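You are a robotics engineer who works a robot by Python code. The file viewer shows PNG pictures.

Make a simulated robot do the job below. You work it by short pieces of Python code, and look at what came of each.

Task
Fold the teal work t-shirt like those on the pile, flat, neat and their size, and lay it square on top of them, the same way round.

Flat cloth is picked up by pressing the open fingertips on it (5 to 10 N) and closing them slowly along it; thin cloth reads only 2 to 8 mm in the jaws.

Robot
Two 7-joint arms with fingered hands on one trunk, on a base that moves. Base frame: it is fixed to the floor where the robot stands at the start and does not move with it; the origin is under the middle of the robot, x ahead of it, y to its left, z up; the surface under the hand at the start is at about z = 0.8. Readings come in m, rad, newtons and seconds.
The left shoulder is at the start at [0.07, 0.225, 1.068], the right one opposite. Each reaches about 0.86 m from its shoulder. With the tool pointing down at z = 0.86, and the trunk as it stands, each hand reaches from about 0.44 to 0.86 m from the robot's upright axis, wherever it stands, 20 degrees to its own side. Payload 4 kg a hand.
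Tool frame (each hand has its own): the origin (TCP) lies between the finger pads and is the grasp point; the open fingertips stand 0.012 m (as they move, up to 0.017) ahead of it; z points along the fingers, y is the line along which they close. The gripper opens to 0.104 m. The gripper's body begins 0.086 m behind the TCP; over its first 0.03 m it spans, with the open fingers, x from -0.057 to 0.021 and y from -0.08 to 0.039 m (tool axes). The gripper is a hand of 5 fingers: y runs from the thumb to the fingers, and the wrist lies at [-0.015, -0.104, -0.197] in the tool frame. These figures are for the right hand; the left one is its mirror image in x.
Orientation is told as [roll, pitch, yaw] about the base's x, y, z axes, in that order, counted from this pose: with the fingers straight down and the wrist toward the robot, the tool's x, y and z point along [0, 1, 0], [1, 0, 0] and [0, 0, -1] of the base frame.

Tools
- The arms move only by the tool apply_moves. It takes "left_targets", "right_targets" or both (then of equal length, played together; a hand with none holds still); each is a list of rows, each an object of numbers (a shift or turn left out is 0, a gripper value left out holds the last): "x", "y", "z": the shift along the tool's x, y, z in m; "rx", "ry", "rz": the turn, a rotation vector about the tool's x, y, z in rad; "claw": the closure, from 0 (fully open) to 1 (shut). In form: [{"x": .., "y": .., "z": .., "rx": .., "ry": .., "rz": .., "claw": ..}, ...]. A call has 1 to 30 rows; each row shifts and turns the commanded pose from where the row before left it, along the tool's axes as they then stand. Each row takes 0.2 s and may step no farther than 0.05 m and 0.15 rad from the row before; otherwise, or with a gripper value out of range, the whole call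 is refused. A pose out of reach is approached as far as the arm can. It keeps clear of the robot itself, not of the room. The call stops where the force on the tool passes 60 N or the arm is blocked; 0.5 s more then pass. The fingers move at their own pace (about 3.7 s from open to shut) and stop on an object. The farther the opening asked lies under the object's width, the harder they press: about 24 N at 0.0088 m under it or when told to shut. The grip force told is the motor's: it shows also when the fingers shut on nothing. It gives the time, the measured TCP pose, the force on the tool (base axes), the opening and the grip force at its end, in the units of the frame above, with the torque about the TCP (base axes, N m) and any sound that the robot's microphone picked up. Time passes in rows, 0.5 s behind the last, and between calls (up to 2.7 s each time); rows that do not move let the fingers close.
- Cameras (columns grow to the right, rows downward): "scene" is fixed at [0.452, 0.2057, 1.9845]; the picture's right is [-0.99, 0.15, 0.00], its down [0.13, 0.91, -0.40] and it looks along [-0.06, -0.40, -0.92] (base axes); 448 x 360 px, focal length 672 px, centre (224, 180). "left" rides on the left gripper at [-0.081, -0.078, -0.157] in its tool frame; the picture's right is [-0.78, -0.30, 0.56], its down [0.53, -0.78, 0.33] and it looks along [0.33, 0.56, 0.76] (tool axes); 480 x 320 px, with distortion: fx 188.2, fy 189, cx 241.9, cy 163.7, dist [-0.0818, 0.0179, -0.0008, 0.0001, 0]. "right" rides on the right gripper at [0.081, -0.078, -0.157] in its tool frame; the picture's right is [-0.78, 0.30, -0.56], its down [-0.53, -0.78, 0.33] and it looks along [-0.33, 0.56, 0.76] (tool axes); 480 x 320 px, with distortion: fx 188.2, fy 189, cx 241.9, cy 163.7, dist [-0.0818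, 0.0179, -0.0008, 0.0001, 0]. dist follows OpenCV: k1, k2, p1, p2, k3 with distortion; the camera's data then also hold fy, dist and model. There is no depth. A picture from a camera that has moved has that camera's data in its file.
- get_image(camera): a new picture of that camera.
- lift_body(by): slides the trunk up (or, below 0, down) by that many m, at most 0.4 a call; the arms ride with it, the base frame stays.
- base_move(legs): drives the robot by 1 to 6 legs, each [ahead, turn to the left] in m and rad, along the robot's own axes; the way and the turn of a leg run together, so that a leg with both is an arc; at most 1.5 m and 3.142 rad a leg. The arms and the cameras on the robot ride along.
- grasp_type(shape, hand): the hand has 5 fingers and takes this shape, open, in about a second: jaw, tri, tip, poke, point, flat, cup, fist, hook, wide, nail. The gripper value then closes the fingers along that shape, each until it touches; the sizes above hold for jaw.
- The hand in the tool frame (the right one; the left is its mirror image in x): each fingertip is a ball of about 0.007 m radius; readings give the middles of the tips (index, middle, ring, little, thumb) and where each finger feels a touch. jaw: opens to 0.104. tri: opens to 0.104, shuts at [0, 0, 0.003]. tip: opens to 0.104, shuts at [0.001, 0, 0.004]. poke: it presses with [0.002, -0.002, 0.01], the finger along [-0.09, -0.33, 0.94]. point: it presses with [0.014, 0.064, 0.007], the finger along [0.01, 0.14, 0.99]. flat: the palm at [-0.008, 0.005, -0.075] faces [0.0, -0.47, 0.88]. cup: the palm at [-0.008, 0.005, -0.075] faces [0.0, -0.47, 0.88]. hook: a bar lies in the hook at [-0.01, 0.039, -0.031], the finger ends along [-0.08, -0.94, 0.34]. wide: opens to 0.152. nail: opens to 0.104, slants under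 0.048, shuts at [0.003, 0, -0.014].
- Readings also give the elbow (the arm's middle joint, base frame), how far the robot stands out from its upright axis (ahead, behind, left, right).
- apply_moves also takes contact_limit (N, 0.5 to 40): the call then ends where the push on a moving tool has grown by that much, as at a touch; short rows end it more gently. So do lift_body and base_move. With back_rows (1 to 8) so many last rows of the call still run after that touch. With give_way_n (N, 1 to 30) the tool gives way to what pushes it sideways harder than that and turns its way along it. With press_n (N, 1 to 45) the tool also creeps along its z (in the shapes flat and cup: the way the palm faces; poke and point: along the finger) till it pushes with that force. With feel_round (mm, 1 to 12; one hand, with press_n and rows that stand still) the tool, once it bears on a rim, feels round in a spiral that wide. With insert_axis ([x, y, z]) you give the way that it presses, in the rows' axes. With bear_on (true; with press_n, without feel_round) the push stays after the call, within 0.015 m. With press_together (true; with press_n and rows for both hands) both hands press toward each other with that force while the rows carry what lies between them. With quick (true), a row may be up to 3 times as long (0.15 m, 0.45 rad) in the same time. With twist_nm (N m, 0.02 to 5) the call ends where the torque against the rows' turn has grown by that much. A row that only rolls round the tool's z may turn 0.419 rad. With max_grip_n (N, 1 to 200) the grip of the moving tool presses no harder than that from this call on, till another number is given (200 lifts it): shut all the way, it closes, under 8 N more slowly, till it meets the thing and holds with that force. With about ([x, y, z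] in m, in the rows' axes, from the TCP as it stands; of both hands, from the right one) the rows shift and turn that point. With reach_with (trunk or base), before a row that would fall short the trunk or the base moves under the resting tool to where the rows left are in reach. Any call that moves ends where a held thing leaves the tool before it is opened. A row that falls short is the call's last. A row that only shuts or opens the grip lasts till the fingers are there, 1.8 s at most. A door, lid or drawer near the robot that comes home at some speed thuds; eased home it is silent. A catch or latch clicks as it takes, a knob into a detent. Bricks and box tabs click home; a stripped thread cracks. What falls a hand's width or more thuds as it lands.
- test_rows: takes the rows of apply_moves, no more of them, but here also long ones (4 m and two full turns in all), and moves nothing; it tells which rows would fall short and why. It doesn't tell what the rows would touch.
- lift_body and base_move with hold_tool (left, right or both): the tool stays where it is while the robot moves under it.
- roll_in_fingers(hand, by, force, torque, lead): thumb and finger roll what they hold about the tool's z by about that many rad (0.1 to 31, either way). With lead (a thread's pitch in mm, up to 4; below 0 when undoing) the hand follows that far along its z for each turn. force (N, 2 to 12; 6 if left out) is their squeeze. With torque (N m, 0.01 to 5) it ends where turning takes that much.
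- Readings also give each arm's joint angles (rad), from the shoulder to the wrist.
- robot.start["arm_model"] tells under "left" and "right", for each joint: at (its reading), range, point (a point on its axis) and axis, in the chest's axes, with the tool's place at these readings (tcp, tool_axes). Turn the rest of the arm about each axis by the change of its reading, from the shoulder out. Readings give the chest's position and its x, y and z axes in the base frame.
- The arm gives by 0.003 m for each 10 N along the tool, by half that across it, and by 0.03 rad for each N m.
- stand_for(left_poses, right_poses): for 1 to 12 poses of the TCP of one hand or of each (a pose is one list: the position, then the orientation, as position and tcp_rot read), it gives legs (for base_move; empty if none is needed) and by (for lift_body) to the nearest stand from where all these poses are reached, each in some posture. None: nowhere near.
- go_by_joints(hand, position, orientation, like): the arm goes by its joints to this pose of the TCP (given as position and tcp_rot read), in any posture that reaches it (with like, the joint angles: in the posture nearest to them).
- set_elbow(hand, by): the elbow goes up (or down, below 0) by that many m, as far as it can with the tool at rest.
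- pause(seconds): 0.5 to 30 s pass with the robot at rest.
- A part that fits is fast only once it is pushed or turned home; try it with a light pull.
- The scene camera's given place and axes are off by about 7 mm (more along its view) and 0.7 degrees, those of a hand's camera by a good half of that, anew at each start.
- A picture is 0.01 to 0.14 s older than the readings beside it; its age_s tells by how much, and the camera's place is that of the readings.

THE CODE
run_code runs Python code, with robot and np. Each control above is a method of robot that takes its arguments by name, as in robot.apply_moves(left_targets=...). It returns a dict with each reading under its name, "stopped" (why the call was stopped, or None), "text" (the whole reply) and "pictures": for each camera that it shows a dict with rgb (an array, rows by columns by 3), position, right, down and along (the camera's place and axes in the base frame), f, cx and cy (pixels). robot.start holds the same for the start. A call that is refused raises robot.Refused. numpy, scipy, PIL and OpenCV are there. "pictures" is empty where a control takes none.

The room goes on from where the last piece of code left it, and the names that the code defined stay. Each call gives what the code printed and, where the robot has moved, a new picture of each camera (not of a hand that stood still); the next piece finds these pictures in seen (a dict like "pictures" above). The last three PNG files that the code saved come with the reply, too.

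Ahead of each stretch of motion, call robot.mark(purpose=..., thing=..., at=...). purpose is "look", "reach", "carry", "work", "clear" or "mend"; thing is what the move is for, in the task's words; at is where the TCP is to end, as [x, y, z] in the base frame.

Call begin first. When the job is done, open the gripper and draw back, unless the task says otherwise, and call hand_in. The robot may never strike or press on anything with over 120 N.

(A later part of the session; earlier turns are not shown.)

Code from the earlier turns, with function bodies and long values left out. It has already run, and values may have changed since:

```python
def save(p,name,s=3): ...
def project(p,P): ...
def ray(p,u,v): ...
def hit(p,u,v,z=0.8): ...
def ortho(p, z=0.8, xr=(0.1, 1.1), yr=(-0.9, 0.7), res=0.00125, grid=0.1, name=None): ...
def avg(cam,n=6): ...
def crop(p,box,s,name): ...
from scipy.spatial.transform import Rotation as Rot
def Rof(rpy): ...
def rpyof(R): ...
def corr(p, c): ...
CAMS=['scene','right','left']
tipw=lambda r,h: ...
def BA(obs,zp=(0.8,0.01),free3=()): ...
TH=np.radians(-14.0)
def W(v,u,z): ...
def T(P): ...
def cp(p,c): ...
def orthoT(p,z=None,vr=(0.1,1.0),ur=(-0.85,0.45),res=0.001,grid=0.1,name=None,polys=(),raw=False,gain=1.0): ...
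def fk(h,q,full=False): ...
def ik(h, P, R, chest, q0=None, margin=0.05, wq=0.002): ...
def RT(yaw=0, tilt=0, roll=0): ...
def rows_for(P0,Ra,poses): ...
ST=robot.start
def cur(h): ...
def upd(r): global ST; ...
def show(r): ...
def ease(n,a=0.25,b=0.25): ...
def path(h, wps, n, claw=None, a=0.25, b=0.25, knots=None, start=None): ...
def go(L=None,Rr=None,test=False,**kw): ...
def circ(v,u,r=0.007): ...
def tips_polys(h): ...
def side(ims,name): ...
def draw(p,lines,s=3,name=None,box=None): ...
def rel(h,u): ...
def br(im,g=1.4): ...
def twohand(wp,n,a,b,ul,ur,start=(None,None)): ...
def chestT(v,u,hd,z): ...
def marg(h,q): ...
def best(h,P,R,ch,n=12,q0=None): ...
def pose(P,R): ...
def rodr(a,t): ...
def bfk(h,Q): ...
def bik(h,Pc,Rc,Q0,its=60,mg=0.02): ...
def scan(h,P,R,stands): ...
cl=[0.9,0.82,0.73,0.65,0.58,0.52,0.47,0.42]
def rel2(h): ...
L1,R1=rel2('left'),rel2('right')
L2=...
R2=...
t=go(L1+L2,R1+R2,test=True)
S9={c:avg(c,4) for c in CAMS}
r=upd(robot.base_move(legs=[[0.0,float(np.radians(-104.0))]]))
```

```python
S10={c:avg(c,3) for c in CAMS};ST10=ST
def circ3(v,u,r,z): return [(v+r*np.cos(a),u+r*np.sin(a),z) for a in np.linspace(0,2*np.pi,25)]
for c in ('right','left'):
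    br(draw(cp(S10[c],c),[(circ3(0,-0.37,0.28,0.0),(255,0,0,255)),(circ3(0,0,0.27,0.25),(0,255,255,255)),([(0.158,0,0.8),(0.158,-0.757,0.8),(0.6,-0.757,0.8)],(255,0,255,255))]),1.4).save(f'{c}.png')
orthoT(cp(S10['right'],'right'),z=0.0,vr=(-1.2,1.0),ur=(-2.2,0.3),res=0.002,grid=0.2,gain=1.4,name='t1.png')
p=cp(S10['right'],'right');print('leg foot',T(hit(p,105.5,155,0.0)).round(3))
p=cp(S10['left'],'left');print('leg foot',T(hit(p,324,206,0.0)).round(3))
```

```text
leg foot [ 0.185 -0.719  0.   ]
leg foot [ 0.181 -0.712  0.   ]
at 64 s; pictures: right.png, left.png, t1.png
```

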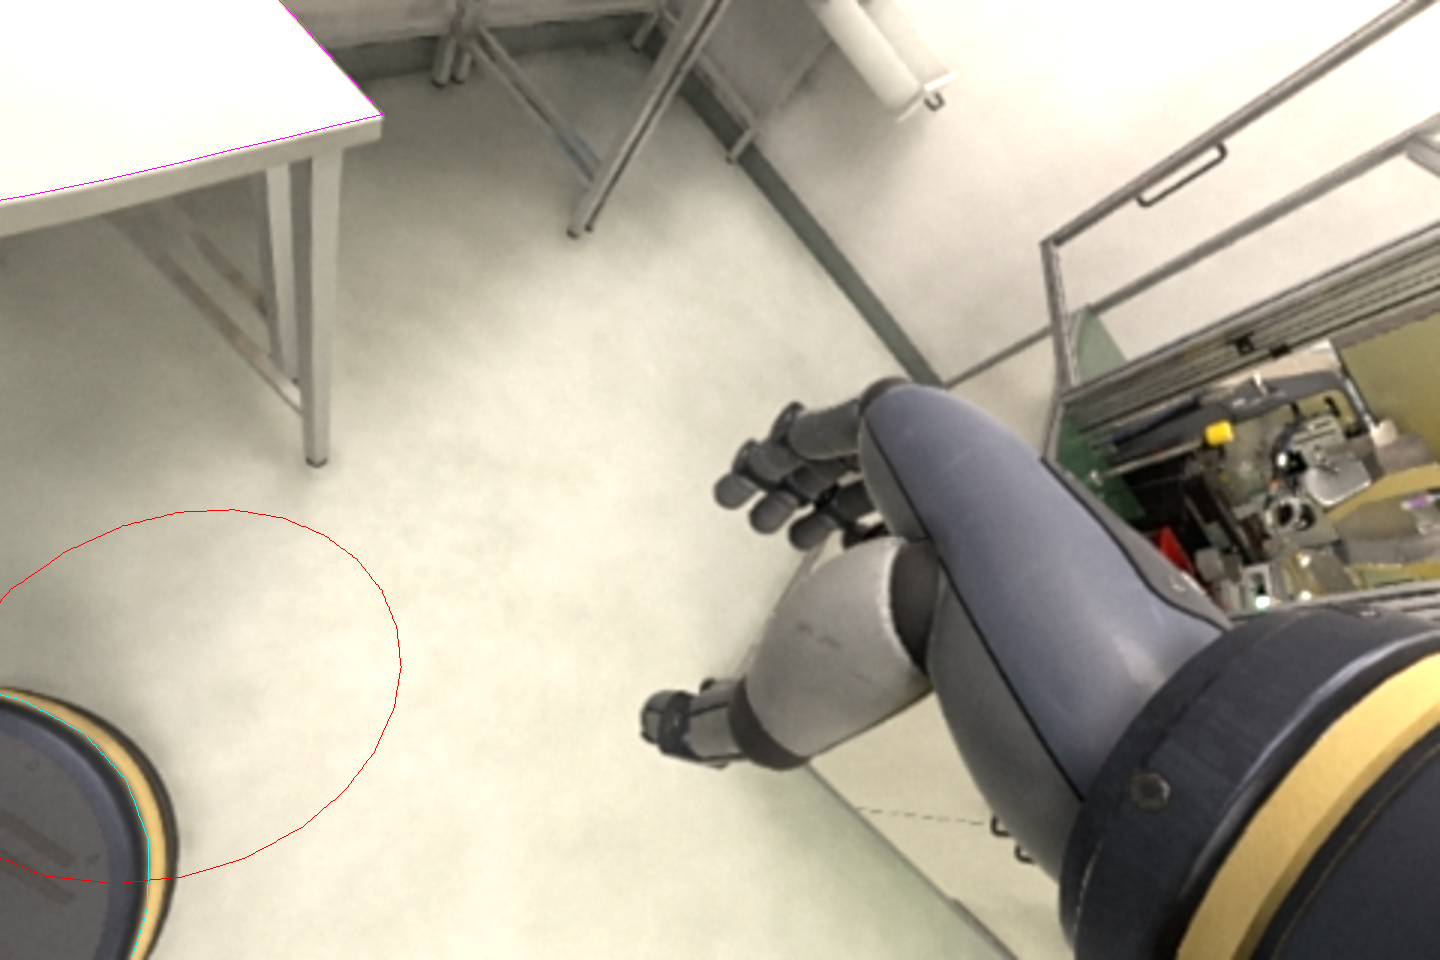

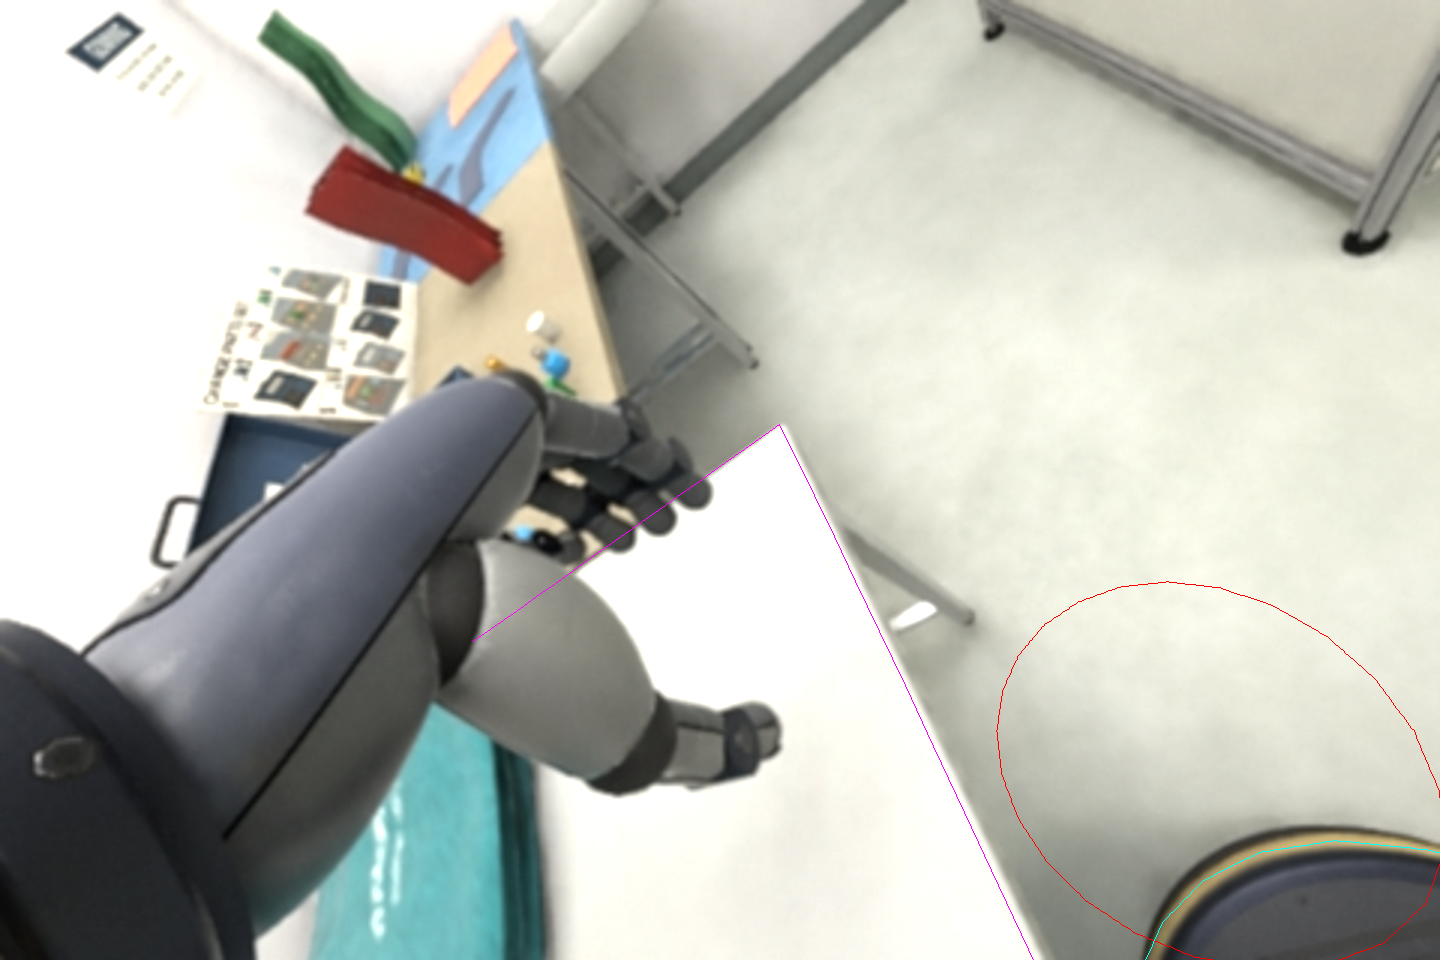

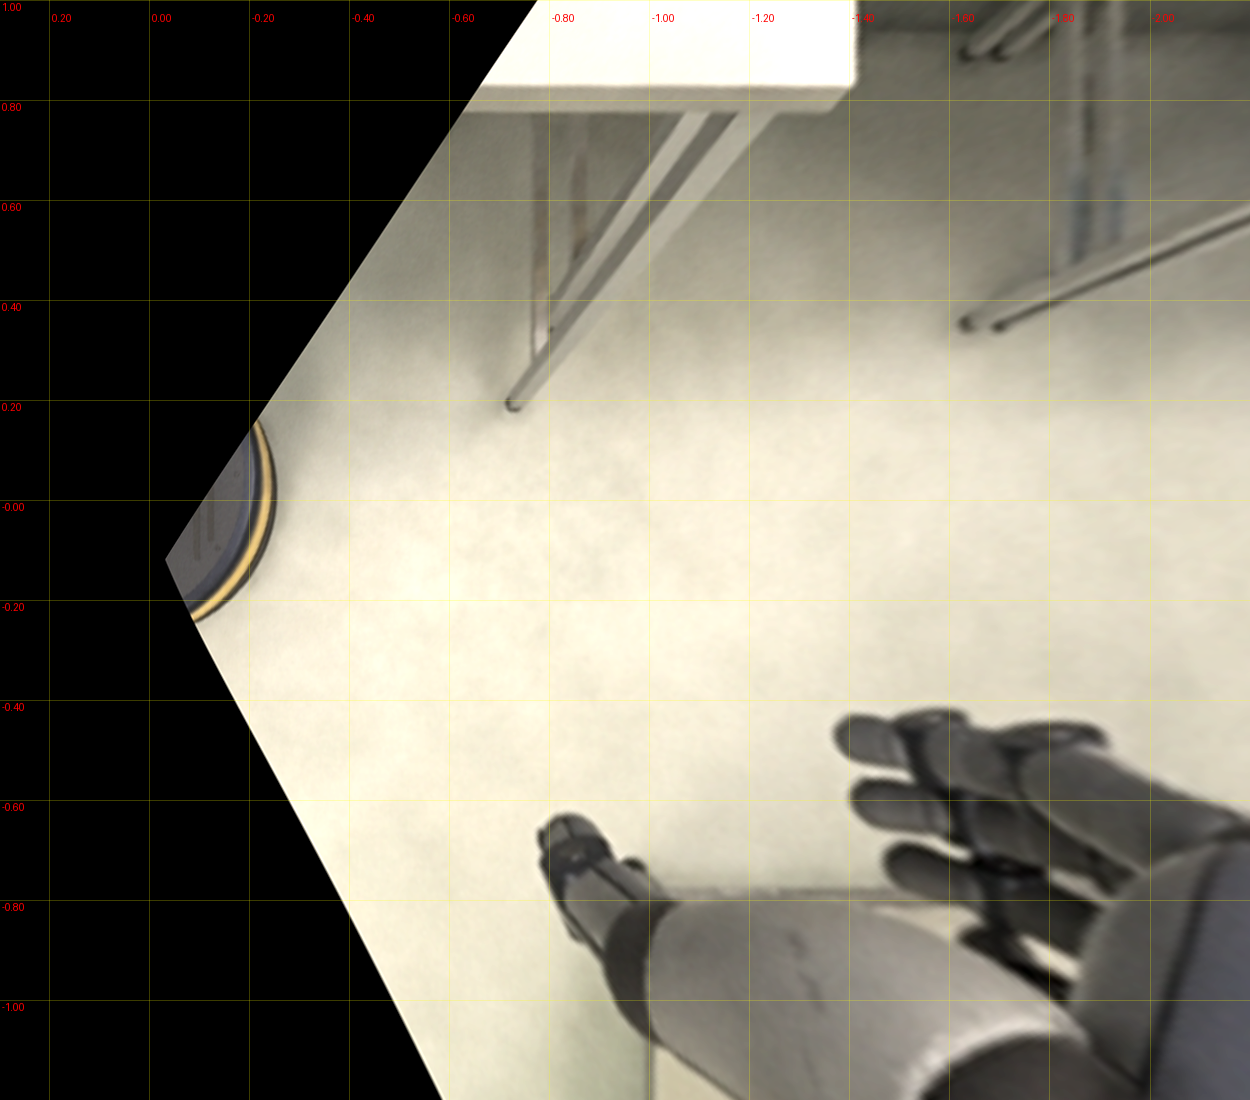

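```python
def stand():
    c=T(np.array(ST['chest position']));ax=np.array(ST['chest axes'])[0]
    return c[0],c[1],np.degrees(np.arctan2(ax[1],ax[0])-TH),c[2]
print(stand())
r=upd(robot.base_move(legs=[[0.365,0.0],[0.0,float(np.radians(43.5-stand()[2]))]]));show(r);print(stand(),r['robot x, y, heading'])
```

```text
(np.float64(-0.0001454139517475332), np.float64(0.00016986695569523252), np.float64(-89.56793767803687), np.float64(1.138))
stopped None t 71.6 chest [-0.0882, -0.36, 1.138]
left vuz [0.2996 0.0898 1.0395] rpy [-0.1  0.2 28.2] F [-0.7  0.8  0.7] w 0.0662 g 0.1 q [1.709, 0.77, -1.412, 2.012, 1.164, -1.545, 1.22]
right vuz [ 0.5546 -0.1932  1.0409] rpy [-0.2  0.  43.2] F [-1.1  0.4  0.6] w 0.0692 g 0.1 q [-0.497, 2.32, 0.515, 2.002, 1.702, -0.674, 0.709]
(np.float64(0.0015117993583374913), np.float64(-0.37064397265124943), np.float64(42.253803155060645), np.float64(1.138)) [-0.087, -0.3611, 0.492]
at 72 s; pictures: scene, right, left
```

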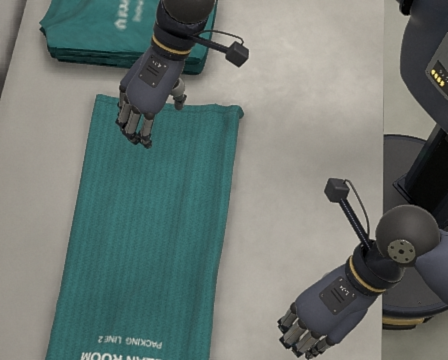

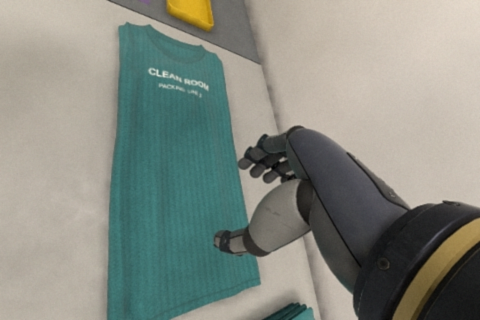

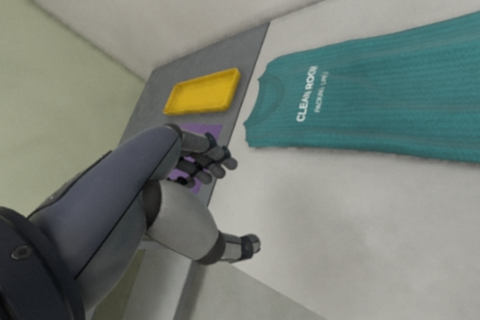

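```python
UM=-0.04;VL=0.473;VR=0.700
n=14
L=path('left',[(W(VL-0.03,UM+0.02,0.93),RT(80)),(W(VL,UM,0.855),RT(90))],n,claw=0.33)
Rr=path('right',[(W(VR-0.02,UM-0.025,0.93),RT(84)),(W(VR,UM,0.855),RT(90))],n,claw=0.33)
r=robot.test_rows(left_targets=rows_for(*cur('left'),L+[(W(VL,UM,0.812),RT(90))]),right_targets=rows_for(*cur('right'),Rr+[(W(VR,UM,0.812),RT(90))]));print(r['text'])
for h,v in (('left',VL),('right',VR)):
  for zc in (1.138,1.10):
    s=stand();print(h,zc,scan(h,W(v,UM,0.812),RT(90),[(s[0],s[1],s[2],zc)]))
for h,pp in (('left',L),('right',Rr)):
    q=ST[h+'_joint angles']
    for P,R_,_ in pp[1::2]:
        q,e1,e2,pts=ik(h,P,R_,chestT(*stand()),q);print(h,q.round(2),round(e1,3),round(e2,3),T(pts[3]).round(2))
```

```text
right hand would fall short: row 9, 10, 11, 12, 13, 15 (row 9: joint 1, 2 at its end (1 is at the shoulder); short by 0.012 m and 0.017 rad; another posture of the arm reaches the last pose; with reach_with the robot looks for a place from which the rows are in reach)
left fingertips at the last pose, as now bent (base frame): [[0.465, -0.115, 0.808], [0.448, -0.112, 0.808], [0.432, -0.106, 0.812], [0.418, -0.104, 0.824], [0.439, -0.194, 0.809]]
right fingertips at the last pose, as now bent (base frame): [[0.674, -0.167, 0.808], [0.69, -0.171, 0.808], [0.706, -0.175, 0.812], [0.722, -0.177, 0.825], [0.659, -0.249, 0.809]]
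left 1.138 [0.22276937]
left 1.1 [0.21935074]
right 1.138 [0.4665466]
right 1.1 [0.56507908]
left [ 1.71  0.72 -1.42  2.    1.14 -1.57  1.29] 0.0 0.0 [-0.04  0.17  1.18]
left [ 1.7   0.52 -1.47  1.9   1.08 -1.68  1.52] 0.0 0.0 [0.02 0.15 1.18]
left [ 1.67  0.32 -1.52  1.76  1.04 -1.76  1.73] 0.0 0.001 [0.08 0.12 1.17]
left [ 1.61  0.14 -1.57  1.58  1.   -1.82  1.89] 0.0 0.0 [0.13 0.08 1.15]
left [ 1.54 -0.01 -1.61  1.38  0.98 -1.84  2.02] 0.0 0.0 [0.16 0.05 1.13]
left [ 1.46 -0.13 -1.65  1.18  0.94 -1.81  2.09] 0.0 0.0 [0.18 0.01 1.1 ]
left [ 1.43 -0.16 -1.67  1.12  0.93 -1.79  2.11] 0.0 0.0 [0.19 0.   1.09]
right [-0.55  2.33  0.54  1.94  1.74 -0.66  0.63] 0.0 0.0 [ 0.46 -0.57  1.33]
right [-0.75  2.37  0.65  1.73  1.89 -0.63  0.34] 0.0 0.0 [ 0.49 -0.53  1.31]
right [-0.99  2.41  0.8   1.48  2.04 -0.65  0.  ] 0.0 0.0 [ 0.51 -0.5   1.27]
right [-1.1   2.52  0.76  1.27  2.36 -0.6  -0.4 ] 0.004 0.017 [ 0.51 -0.46  1.25]
right [-1.1   2.52  0.65  1.32  2.6  -0.42 -0.7 ] 0.037 0.122 [ 0.51 -0.46  1.25]
right [-1.1   2.52  0.55  1.38  2.81 -0.28 -0.96] 0.072 0.191 [ 0.52 -0.46  1.25]
right [-1.1   2.52  0.54  1.4   2.81 -0.25 -0.97] 0.083 0.205 [ 0.52 -0.46  1.25]
at 72 s; pictures: scene
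```

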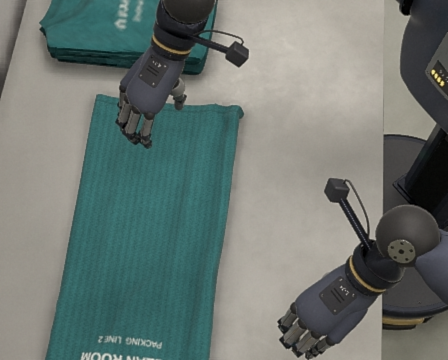

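```python
ch=chestT(*stand());Cz=Rot.from_euler('z',ch[3]).as_matrix()
def toC(P,R,ch):
    C=Rot.from_euler('z',ch[3]).as_matrix();return C.T@(P-np.array(ch[:3])),C.T@R
Pg,Rg=W(VR-0.015,UM-0.015,0.93),RT(90)
Pc,Rc=toC(Pg,Rg,ch)
Q0=np.array([[a,0.5,-b,1.0,c,-1.1,-0.3] for a,b,c in ((0.9,0.4,0.9),(1.1,0.8,1.2),(1.3,1.2,1.6),(1.5,1.5,1.9),(1.7,1.9,2.2))])
qs=[]
for s in Q0:
    q,e1,e2,pts=ik('right',Pg,Rg,ch,s);qs.append(q);print(q.round(2),round(e1,3),T(pts[3]).round(2),marg('right',q).min().round(2))
q0=np.array(ST['right_joint angles'])
for q1 in (qs[2],qs[3]):
  print('---')
  for s in np.linspace(0,1,9):
    p,r_,pts,_=fk('right',q0+(q1-q0)*s,True)
    Pw=Cz@p+np.array(ch[:3]);el=Cz@pts[3]+np.array(ch[:3])
    print(round(s,2),T(Pw).round(3),np.degrees(rpyof(Cz@r_)).round(0),T(el).round(2))
```

```text
[ 1.18  0.38 -0.51  0.88  1.07 -1.42 -0.67] 0.0 [ 0.5  -0.38  1.04] 0.59
[ 1.26  0.47 -0.81  0.88  1.32 -1.3  -0.62] 0.0 [ 0.51 -0.4   1.06] 0.71
[ 1.39  0.55 -1.17  0.88  1.61 -1.16 -0.6 ] 0.0 [ 0.52 -0.41  1.09] 0.85
[ 1.51  0.57 -1.47  0.88  1.85 -1.04 -0.62] 0.0 [ 0.53 -0.42  1.12] 0.85
[ 1.65  0.57 -1.81  0.88  2.14 -0.93 -0.69] 0.0 [ 0.53 -0.41  1.16] 0.72
---
0.0 [ 0.554 -0.193  1.042] [-0. -0. 43.] [ 0.46 -0.58  1.33]
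0.12 [ 0.663 -0.282  1.083] [ 0. -7. 31.] [ 0.44 -0.66  1.3 ]
0.25 [ 0.73  -0.371  1.075] [  4. -10.  22.] [ 0.43 -0.71  1.24]
0.38 [ 0.763 -0.42   1.023] [10. -8. 18.] [ 0.44 -0.72  1.17]
0.5 [ 0.774 -0.409  0.954] [15. -6. 21.] [ 0.45 -0.7   1.1 ]
0.62 [ 0.767 -0.344  0.898] [18. -4. 30.] [ 0.48 -0.65  1.05]
0.75 [ 0.746 -0.246  0.874] [17. -4. 43.] [ 0.5  -0.58  1.03]
0.88 [ 0.716 -0.143  0.886] [11. -3. 60.] [ 0.52 -0.5   1.05]
1.0 [ 0.685 -0.055  0.93 ] [-0. -0. 76.] [ 0.52 -0.41  1.09]
---
0.0 [ 0.554 -0.193  1.042] [-0. -0. 43.] [ 0.46 -0.58  1.33]
0.12 [ 0.663 -0.287  1.077] [ 1. -6. 30.] [ 0.44 -0.66  1.3 ]
0.25 [ 0.725 -0.375  1.061] [ 7. -8. 21.] [ 0.43 -0.71  1.24]
0.38 [ 0.753 -0.417  1.004] [14. -6. 18.] [ 0.43 -0.73  1.17]
0.5 [ 0.758 -0.396  0.934] [20. -4. 21.] [ 0.45 -0.7   1.1 ]
0.62 [ 0.747 -0.323  0.882] [23. -3. 31.] [ 0.48 -0.65  1.06]
0.75 [ 0.725 -0.226  0.863] [21. -4. 45.] [ 0.51 -0.58  1.05]
0.88 [ 0.701 -0.132  0.88 ] [13. -3. 61.] [ 0.53 -0.5   1.07]
1.0 [ 0.685 -0.055  0.93 ] [-0. -0. 76.] [ 0.53 -0.42  1.12]
at 72 s; pictures: none, as the robot has not moved
```

```python
res=[]
P0=cur('right')[0]
for v,u,z in ((0.58,-0.17,1.03),(0.62,-0.14,1.02),(0.66,-0.10,1.0),(0.68,-0.07,0.99),(0.60,-0.22,1.03)):
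  for yaw in (70,85):
    Pg,Rg=W(v,u,z),RT(yaw)
    for s in ([0.6,0.6,0.0,1.6,0.6,-1.4,0.0],[0.9,0.7,-0.4,1.6,0.9,-1.2,0.0],[1.2,0.8,-0.9,1.6,1.3,-1.1,0],[1.5,0.85,-1.4,1.6,1.7,-1.0,0],[1.9,0.8,-1.9,1.6,2.0,-0.9,0]):
        q1,e1,e2,pts=ik('right',Pg,Rg,ch,s)
        if e1>0.002: continue
        Q=q0+(q1-q0)*np.linspace(0,1,21)[:,None]
        p,_,pp,_=bfk('right',Q);Pw=p@Cz.T+np.array(ch[:3])
        d=Pg-P0;t=np.clip((Pw-P0)@d/(d@d),0,1);dev=np.linalg.norm(Pw-P0-t[:,None]*d,axis=1).max()
        res.append((round(dev,3),(v,u,z,yaw),q1.round(2),T(Pw)[:,2].min().round(3),T(Pw)[:,0].max().round(3),T(Pw)[:,1].min().round(3),T(pts[3]).round(2)))
for x in sorted(res,key=lambda x:x[0])[:14]: print(x)
```

```text
(np.float64(0.166), (0.6, -0.22, 1.03, 70), array([ 1.23,  1.1 , -0.85,  1.84,  1.41, -1.37,  0.18]), np.float64(1.012), np.float64(0.663), np.float64(-0.373), array([ 0.51, -0.6 ,  1.1 ]))
(np.float64(0.167), (0.6, -0.22, 1.03, 70), array([ 0.93,  0.87, -0.36,  1.84,  1.2 , -1.67,  0.1 ]), np.float64(1.009), np.float64(0.665), np.float64(-0.373), array([ 0.51, -0.55,  1.02]))
(np.float64(0.172), (0.6, -0.22, 1.03, 85), array([ 1.23,  1.08, -0.84,  1.74,  1.58, -1.38, -0.15]), np.float64(1.012), np.float64(0.667), np.float64(-0.377), array([ 0.52, -0.59,  1.09]))
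(np.float64(0.173), (0.6, -0.22, 1.03, 85), array([ 0.97,  0.87, -0.38,  1.74,  1.37, -1.65, -0.18]), np.float64(1.01), np.float64(0.669), np.float64(-0.377), array([ 0.51, -0.55,  1.03]))
(np.float64(0.176), (0.6, -0.22, 1.03, 70), array([ 1.66,  1.19, -1.41,  1.84,  1.55, -1.17,  0.2 ]), np.float64(1.007), np.float64(0.664), np.float64(-0.383), array([ 0.51, -0.62,  1.15]))
(np.float64(0.179), (0.6, -0.22, 1.03, 70), array([ 2.16,  1.16, -2.02,  1.84,  1.7 , -0.96,  0.18]), np.float64(0.996), np.float64(0.663), np.float64(-0.388), array([ 0.5 , -0.62,  1.21]))
(np.float64(0.18), (0.6, -0.22, 1.03, 85), array([ 1.61,  1.17, -1.35,  1.74,  1.74, -1.19, -0.17]), np.float64(1.007), np.float64(0.667), np.float64(-0.386), array([ 0.51, -0.61,  1.15]))
(np.float64(0.182), (0.6, -0.22, 1.03, 70), array([ 0.85,  0.6 , -0.08,  1.84,  0.97, -1.92, -0.04]), np.float64(1.004), np.float64(0.675), np.float64(-0.385), array([ 0.49, -0.48,  0.97]))
(np.float64(0.184), (0.6, -0.22, 1.03, 85), array([ 2.05,  1.16, -1.91,  1.74,  1.91, -1.01, -0.22]), np.float64(0.996), np.float64(0.665), np.float64(-0.391), array([ 0.5 , -0.62,  1.2 ]))
(np.float64(0.187), (0.6, -0.22, 1.03, 85), array([ 0.89,  0.63, -0.1 ,  1.74,  1.14, -1.9 , -0.26]), np.float64(1.005), np.float64(0.677), np.float64(-0.389), array([ 0.5 , -0.48,  0.98]))
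(np.float64(0.207), (0.58, -0.17, 1.03, 70), array([ 1.28,  0.96, -0.9 ,  1.82,  1.32, -1.4 ,  0.28]), np.float64(1.0), np.float64(0.666), np.float64(-0.368), array([ 0.53, -0.55,  1.09]))
(np.float64(0.208), (0.58, -0.17, 1.03, 70), array([ 2.15,  1.01, -2.04,  1.82,  1.67, -0.91,  0.32]), np.float64(0.991), np.float64(0.663), np.float64(-0.371), array([ 0.51, -0.58,  1.23]))
(np.float64(0.211), (0.58, -0.17, 1.03, 70), array([ 1.01,  0.73, -0.45,  1.82,  1.1 , -1.69,  0.17]), np.float64(0.994), np.float64(0.67), np.float64(-0.37), array([ 0.51, -0.5 ,  1.02]))
(np.float64(0.211), (0.58, -0.17, 1.03, 70), array([ 1.68,  1.05, -1.44,  1.82,  1.49, -1.16,  0.32]), np.float64(0.999), np.float64(0.666), np.float64(-0.372), array([ 0.52, -0.57,  1.16]))
at 72 s; pictures: none, as the robot has not moved
```

```python
Pg,Rg=W(0.61,-0.20,1.03),RT(72)
q1,e1,e2,pts=ik('right',Pg,Rg,ch,[1.28,1.03,-0.93,1.8,1.42,-1.33,0.15]);print(q1.round(2),e1)
try:
    r=upd(robot.go_by_joints(hand='right',position=Pg.tolist(),orientation=rpyof(Rg).tolist(),like=q1.tolist()));show(r)
except robot.Refused as e: print('refused',e)
n=14
L=path('left',[(W(VL-0.03,UM+0.02,0.93),RT(80)),(W(VL,UM,0.855),RT(90))],n,claw=0.33)
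Rr=path('right',[(W(VR-0.012,UM-0.025,0.93),RT(86)),(W(VR,UM,0.855),RT(90))],n,claw=0.33)
r=robot.test_rows(left_targets=rows_for(*cur('left'),L+[(W(VL,UM,0.812),RT(90))]),right_targets=rows_for(*cur('right'),Rr+[(W(VR,UM,0.812),RT(90))]));print(r['text'])
```

```text
[ 1.3   1.05 -0.92  1.76  1.43 -1.35  0.12] 2.7063380532850466e-06
stopped None t 75.7 chest [-0.088, -0.3603, 1.138]
left vuz [0.2997 0.0895 1.0398] rpy [ 0.   0.3 28.1] F [-0.8  0.   1.1] w 0.0662 g 0.1 q [1.71, 0.77, -1.41, 2.014, 1.166, -1.545, 1.218]
right vuz [ 0.6102 -0.2001  1.0301] rpy [ 0.1  0.2 58.1] F [ 0.2 -1.5 -0.6] w 0.0692 g 0.0 q [1.274, 1.035, -0.888, 1.754, 1.415, -1.375, 0.117]
every row is in reach
left fingertips at the last pose, as now bent (base frame): [[0.466, -0.114, 0.808], [0.449, -0.111, 0.808], [0.433, -0.105, 0.812], [0.419, -0.104, 0.824], [0.44, -0.194, 0.809]]
right fingertips at the last pose, as now bent (base frame): [[0.675, -0.166, 0.809], [0.691, -0.171, 0.809], [0.707, -0.174, 0.813], [0.722, -0.176, 0.826], [0.66, -0.248, 0.81]]
at 76 s; pictures: scene, right
```

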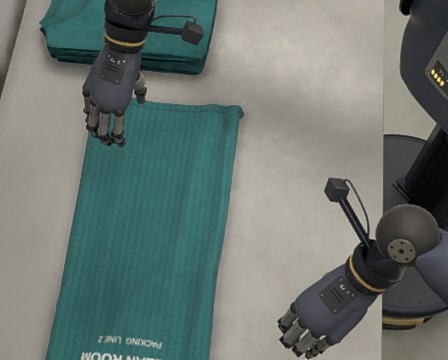

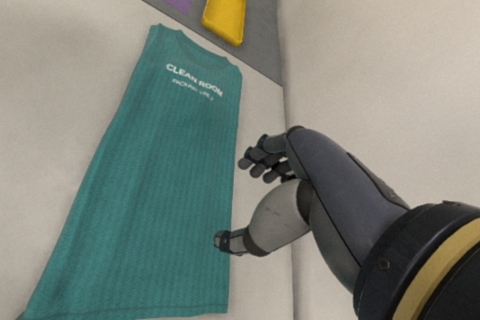

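```python
r=go(L,Rr)
S11=r['pictures']
ims=[orthoT(cp(S11[c],c),z=0.812,vr=(0.38,0.82),ur=(-0.2,0.36),res=0.0008,grid=0.05,gain=1.35,polys=tips_polys(c)) for c in ('left','right')]
side(ims,'t1.png')
```

```text
stopped None t 78.9 chest [-0.088, -0.3603, 1.1377]
left vuz [ 0.4736 -0.0399  0.8549] rpy [ 0.1  0.2 76. ] F [-1.2  0.6  0.7] w 0.0684 g 0.1 q [1.454, -0.164, -1.693, 1.124, 0.969, -1.777, 2.115]
right vuz [ 0.7004 -0.0397  0.8553] rpy [-0.4 -0.1 76. ] F [ 0.2 -0.7 -0.4] w 0.0714 g 0.0 q [1.253, 0.386, -0.934, 0.621, 1.429, -1.124, -0.801]
Traceback (most recent call last):
  File "code41", line 4, in <module>
    ims=[orthoT(cp(S11[c],c),z=0.812,vr=(0.38,0.82),ur=(-0.2,0.36),res=0.0008,grid=0.05,gain=1.35,polys=tips_polys(c)) for c in ('left','right')]
                   ~~~^^^
KeyError: 'left'
at 79 s; pictures: scene, right, left
```

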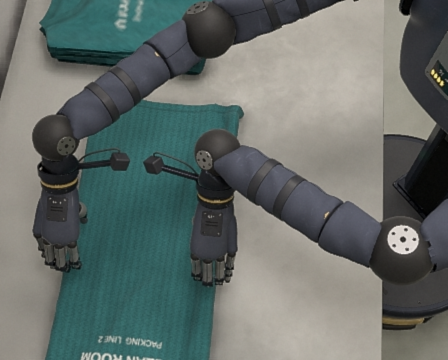

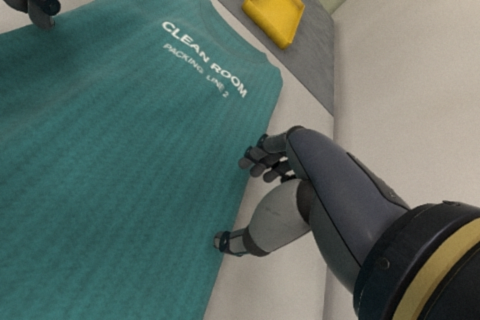

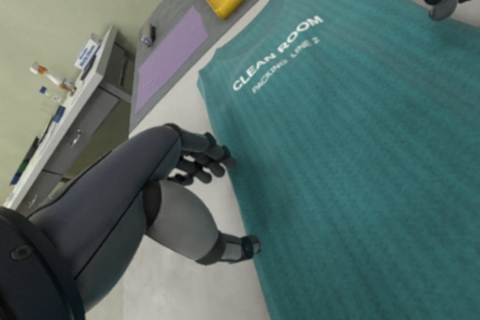

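```python
S11=dict(seen);ST11=ST
ims=[orthoT(cp(S11[c],c),z=0.814,vr=(0.38,0.82),ur=(-0.2,0.36),res=0.0008,grid=0.05,gain=1.35,polys=tips_polys(c)) for c in ('left','right')]
side(ims,'t1.png')
print(ST['left_fingertips'],ST['right_fingertips'])
def pair(vm,um,z,yaw,tilt,half):
    # both TCP poses from the middle of the fold line
    R=RT(yaw,tilt);a=np.radians(yaw);d=np.array([-np.sin(a),np.cos(a)])*half
    return (W(vm+d[0],um+d[1],z),R),(W(vm-d[0],um-d[1],z),R)
HALF=(VR-VL)/2;VM=(VR+VL)/2
for nm,seq in {'a':[(VM,UM,0.812,90,0),(VM,UM+0.005,0.9,90,8),(VM,UM+0.03,1.0,90,20),(VM,UM+0.05,1.1,90,32),(VM,UM+0.06,1.23,90,42)],
            'b':[(VM,UM,0.812,90,0),(VM,UM+0.01,0.9,90,10),(VM,UM+0.06,1.0,90,25),(VM,UM+0.10,1.1,90,38),(VM,UM+0.11,1.23,90,48)]}.items():
    pp=[pair(*s,HALF) for s in seq]
    r=robot.test_rows(left_targets=rows_for(*cur('left'),[p[0] for p in pp]),right_targets=rows_for(*cur('right'),[p[1] for p in pp]));print(nm,r['text'].split('left fingertips')[0])
    for i,h in enumerate(('left','right')):
        q=ST[h+'_joint angles']
        for p in pp:
            q,e1,e2,pts=ik(h,*p[i],chestT(*stand()),q);print(h,q.round(2),round(e1,3),round(e2,3),T(pts[3]).round(2))
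```

```text
[[-0.0059, 0.0427, 0.004], [0.01, 0.0424, 0.0037], [0.0285, 0.0416, 0.0004], [0.0431, 0.0435, -0.013], [-0.0005, -0.0437, 0.0025]] [[0.0064, 0.042, 0.0042], [-0.011, 0.0409, 0.0042], [-0.0271, 0.0422, 0.0], [-0.0431, 0.0428, -0.0135], [-0.0003, -0.0433, 0.0032]]
a every row is in reach

left [ 1.38 -0.18 -1.74  1.07  0.93 -1.71  2.13] 0.0 0.0 [ 0.19 -0.    1.07]
left [ 1.54 -0.2  -1.72  1.15  0.94 -1.88  2.13] 0.0 0.0 [ 0.2  -0.01  1.12]
left [ 1.78 -0.23 -1.81  1.17  1.03 -1.96  2.08] 0.0 0.0 [ 0.2  -0.02  1.2 ]
left [ 2.02 -0.27 -1.94  1.14  1.12 -1.95  1.99] 0.0 0.0 [ 0.19 -0.05  1.27]
left [ 2.22 -0.32 -1.96  0.99  1.08 -1.95  1.74] 0.0 0.0 [ 0.17 -0.08  1.32]
right [ 1.22  0.33 -0.92  0.5   1.45 -1.07 -0.9 ] 0.0 0.0 [ 0.49 -0.36  1.04]
right [ 1.23  0.47 -0.87  0.78  1.49 -1.1  -0.77] 0.0 0.0 [ 0.51 -0.4   1.05]
right [ 1.3   0.49 -0.78  0.85  1.56 -1.08 -0.74] 0.0 0.0 [ 0.52 -0.4   1.07]
right [ 1.38  0.47 -0.68  0.84  1.63 -1.05 -0.75] 0.0 0.0 [ 0.52 -0.39  1.1 ]
right [ 1.58  0.4  -0.62  0.69  1.67 -1.06 -0.77] 0.0 0.0 [ 0.51 -0.37  1.16]
b every row is in reach

left [ 1.38 -0.18 -1.74  1.07  0.93 -1.71  2.13] 0.0 0.0 [ 0.19 -0.    1.07]
left [ 1.54 -0.2  -1.74  1.15  0.93 -1.89  2.13] 0.0 0.0 [ 0.2  -0.01  1.12]
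left [ 1.76 -0.2  -1.84  1.17  0.94 -1.96  2.05] 0.0 0.0 [ 0.19 -0.01  1.19]
left [ 1.96 -0.2  -1.95  1.15  0.93 -1.96  1.94] 0.0 0.0 [ 0.18 -0.02  1.25]
left [ 2.15 -0.23 -1.97  1.04  0.89 -1.93  1.72] 0.0 0.0 [ 0.16 -0.05  1.31]
right [ 1.22  0.33 -0.92  0.5   1.45 -1.07 -0.9 ] 0.0 0.0 [ 0.49 -0.36  1.04]
right [ 1.22  0.46 -0.85  0.78  1.5  -1.08 -0.79] 0.0 0.0 [ 0.51 -0.4   1.05]
right [ 1.29  0.42 -0.74  0.76  1.59 -1.01 -0.83] 0.0 0.0 [ 0.51 -0.38  1.07]
right [ 1.4   0.33 -0.64  0.65  1.67 -0.95 -0.91] 0.0 0.0 [ 0.5  -0.35  1.1 ]
right [ 1.62  0.26 -0.56  0.45  1.73 -0.97 -0.97] 0.0 0.0 [ 0.49 -0.33  1.17]
at 79 s; pictures: scene, t1.png
```

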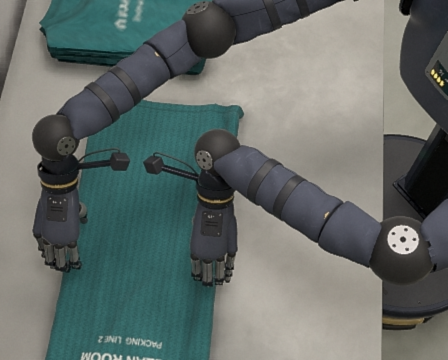

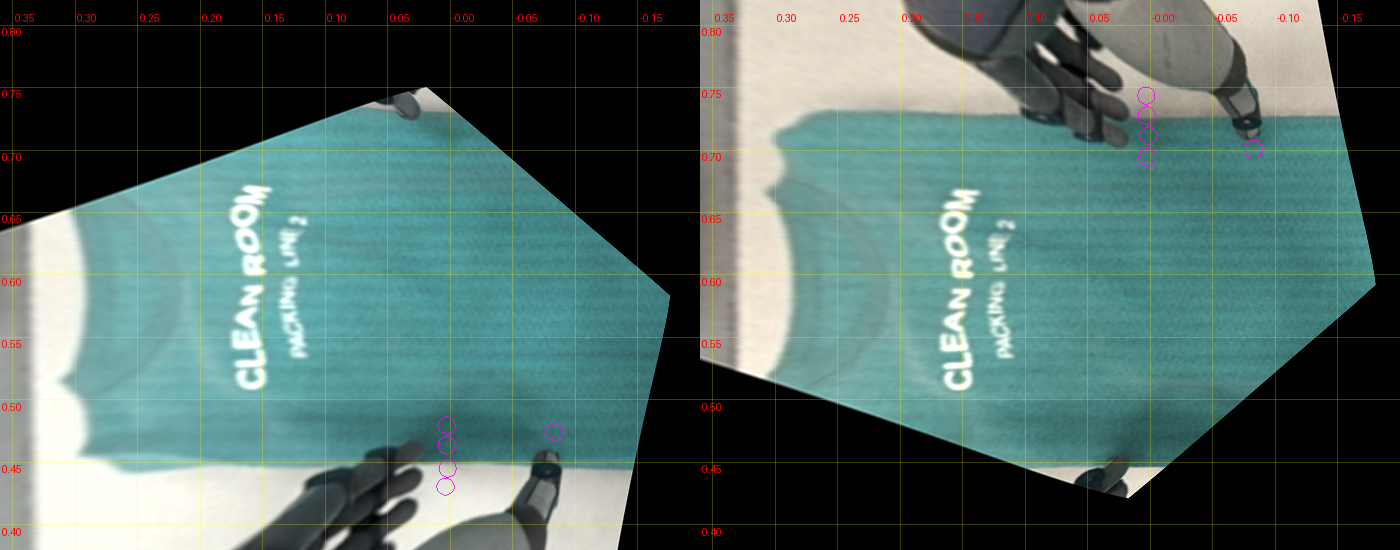

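```python
VL=0.475;VR=0.699;HALF=(VR-VL)/2;VM=(VR+VL)/2
L=path('left',[(W(VL,UM,0.822),RT(90))],4,a=0.1,b=0.5);Rr=path('right',[(W(VR,UM,0.822),RT(90))],4,a=0.1,b=0.5)
r=go(L,Rr)
rows=[{}]*9+[{'claw':float(c)} for c in np.linspace(0.37,1.0,18)]+[{'claw':1.0}]*2
r=upd(robot.apply_moves(left_targets=rows,right_targets=rows,press_n=8));show(r);print(r['left_fingertips'],r['right_fingertips'])
```

```text
stopped None t 80.1 chest [-0.0879, -0.3602, 1.1381]
left vuz [ 0.4754 -0.0389  0.8222] rpy [-0.3 -0.4 76. ] F [-1.  -0.5  2.5] w 0.0684 g 0.0 q [1.36, -0.176, -1.672, 1.079, 0.857, -1.758, 2.105]
right vuz [ 0.6994 -0.0397  0.8219] rpy [ 0.1 -0.1 76. ] F [-1.1 -1.3  1.9] w 0.0714 g 0.1 q [1.22, 0.347, -0.918, 0.538, 1.44, -1.082, -0.874]
stopped None t 90.9 chest [-0.09, -0.3606, 1.1381]
left vuz [ 0.4743 -0.0393  0.814 ] rpy [-0.4 -0.7 76.1] F [-1.2  1.6  8.6] w 0.0118 g 24.2 q [1.342, -0.182, -1.679, 1.065, 0.84, -1.745, 2.108]
right vuz [ 0.6985 -0.0379  0.8142] rpy [-0.1 -0.7 75.9] F [ 1.3 -1.   8.6] w 0.0122 g 24.3 q [1.211, 0.33, -0.904, 0.501, 1.443, -1.061, -0.908]
[[-0.0074, 0.0135, 0.0032], [0.0106, 0.0127, 0.0026], [0.0269, 0.008, 0.0013], [0.0423, 0.0112, -0.0117], [-0.0012, -0.0071, 0.0012]] [[0.0068, 0.013, 0.0037], [-0.0105, 0.0127, 0.0031], [-0.028, 0.01, 0.0013], [-0.0428, 0.0098, -0.0118], [0.0026, -0.0062, -0.0002]]
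at 91 s; pictures: scene, right, left
```

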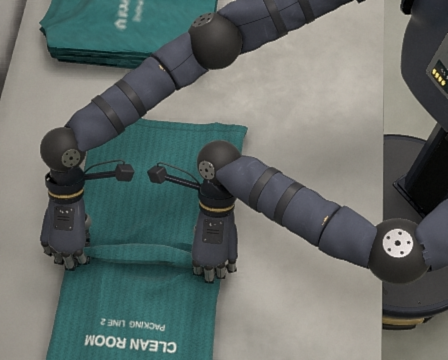

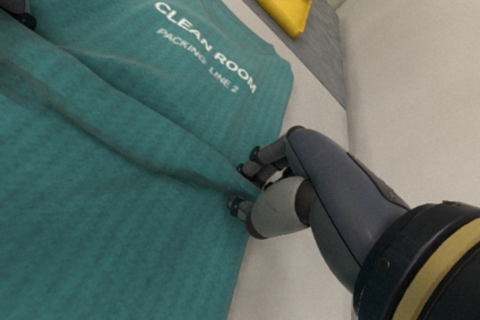

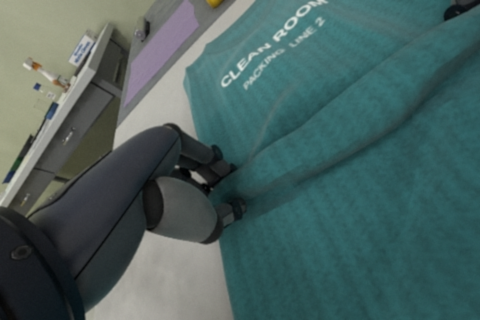

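```python
robot.mark(purpose='work',thing='teal work t-shirt: fold in half by lifting its middle',at=pair(VM,UM+0.10,1.23,90,46,HALF)[1][0].tolist())
def pairpath(seq,n,a=0.25,b=0.25,claw=None,half=None):
    pp=[pair(*s,HALF if half is None else half) for s in seq]
    Pm=[(cur('left')[0]+cur('right')[0])/2]+[(p[0][0]+p[1][0])/2 for p in pp]
    Rs=Rot.from_matrix(np.array([cur('right')[1]]+[p[1][1] for p in pp]))
    d=np.linalg.norm(np.diff(Pm,axis=0),axis=1)+0.1*(Rs[:-1].inv()*Rs[1:]).magnitude()+1e-6
    k=np.r_[0,np.cumsum(d)];k/=k[-1]
    return path('left',[p[0] for p in pp],n,a=a,b=b,knots=k,claw=claw),path('right',[p[1] for p in pp],n,a=a,b=b,knots=k,claw=claw)
L,Rr=pairpath([(VM,UM+0.003,0.85,90,2),(VM,UM+0.03,0.95,90,16)],11,a=0.4,b=0.2)
t=go(L,Rr,test=True)
if 'every row is in reach' in t['text']: r=go(L,Rr)
```

```text
every row is in reach
left 
left_targets max step 0.0186 0.041
right_targets max step 0.0185 0.041
stopped None t 94.0 chest [-0.0876, -0.3603, 1.1376]
left vuz [ 0.477  -0.0087  0.9455] rpy [  0.5 -15.6  75.7] F [-1.4 -1.7 -1.9] w 0.0067 g 24.0 q [1.583, -0.199, -1.689, 1.138, 0.845, -1.963, 2.04]
right vuz [ 0.7007 -0.01    0.9433] rpy [  0.5 -15.4  75.8] F [-1.7 -1.7 -0.8] w 0.0052 g 23.9 q [1.258, 0.445, -0.796, 0.768, 1.525, -1.075, -0.789]
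at 94 s; pictures: scene, right, left
```

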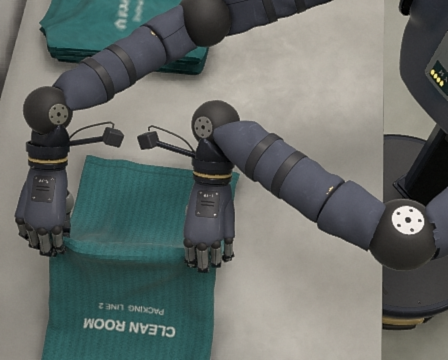

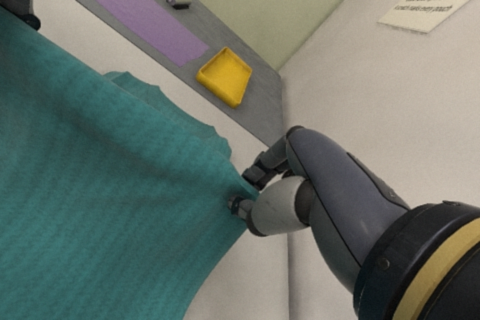

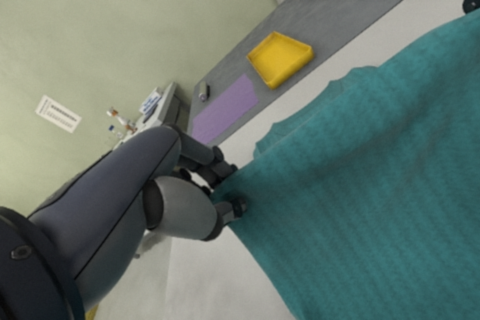

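```python
L,Rr=pairpath([(VM,UM+0.075,1.06,90,33),(VM,UM+0.095,1.15,90,43),(VM-0.003,UM+0.09,1.235,89,48)],22,a=0.2,b=0.3)
t=go(L,Rr,test=True)
if 'every row is in reach' in t['text']: r=go(L,Rr)
```

```text
every row is in reach
left 
left_targets max step 0.0191 0.043
right_targets max step 0.0191 0.043
stopped None t 99.4 chest [-0.0878, -0.36, 1.1388]
left vuz [0.4706 0.0521 1.2345] rpy [ -0.3 -47.9  75.5] F [-0.9  0.1 -1.9] w 0.0059 g 24.3 q [2.122, -0.223, -1.866, 1.079, 0.803, -2.004, 1.698]
right vuz [0.6946 0.0484 1.2342] rpy [ -0.1 -47.7  75.2] F [-1.3 -1.7 -2.1] w 0.0048 g 24.0 q [1.527, 0.344, -0.531, 0.7, 1.639, -0.967, -0.801]
at 100 s; pictures: scene, right, left
```

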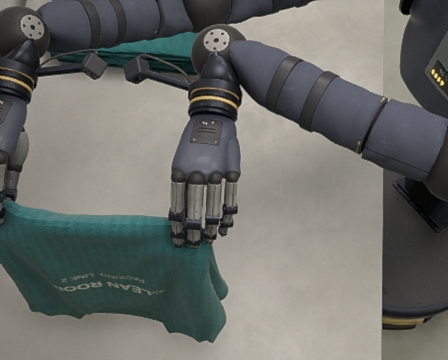

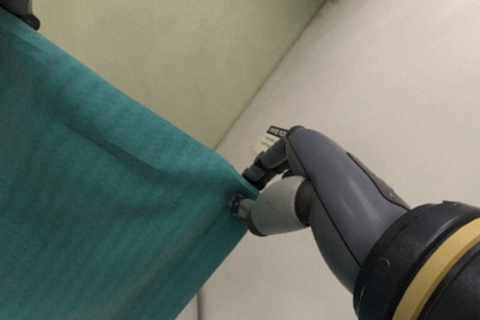

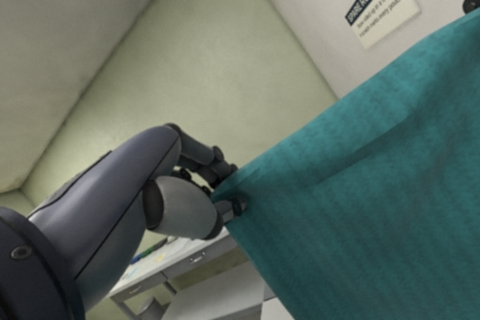

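```python
S12={c:avg(c,4) for c in CAMS};ST12=ST
ps=cp(S12['scene'],'scene')
br(crop(S12['scene'],(0,170,260,360),5,'t1.png'),1.4).save('t1.png')
br(draw(S12['left'],[]),1.5).save('l.png');br(draw(S12['right'],[]),1.5).save('r.png')
for n,(a,b) in {'colN':(172,333),'colF':(76,317),'cornerN':(205,343),'cornerF':(33,311),'hemN':(227,292),'C':(160,294),'P':(140,281)}.items():
    print(n,[T(hit(ps,a,b,z)).round(3).tolist() for z in (0.88,0.92,1.06)])
```

```text
colN [[0.512, 0.106, 0.88], [0.508, 0.113, 0.92], [0.493, 0.138, 1.06]]
colF [[0.673, 0.095, 0.88], [0.663, 0.103, 0.92], [0.628, 0.13, 1.06]]
cornerN [[0.457, 0.116, 0.88], [0.454, 0.123, 0.92], [0.447, 0.147, 1.06]]
cornerF [[0.746, 0.093, 0.88], [0.733, 0.1, 0.92], [0.689, 0.127, 1.06]]
hemN [[0.43, 0.029, 0.88], [0.428, 0.039, 0.92], [0.424, 0.074, 1.06]]
C [[0.54, 0.044, 0.88], [0.535, 0.053, 0.92], [0.517, 0.086, 1.06]]
P [[0.577, 0.025, 0.88], [0.57, 0.035, 0.92], [0.547, 0.071, 1.06]]
at 100 s; pictures: t1.png, l.png, r.png
```

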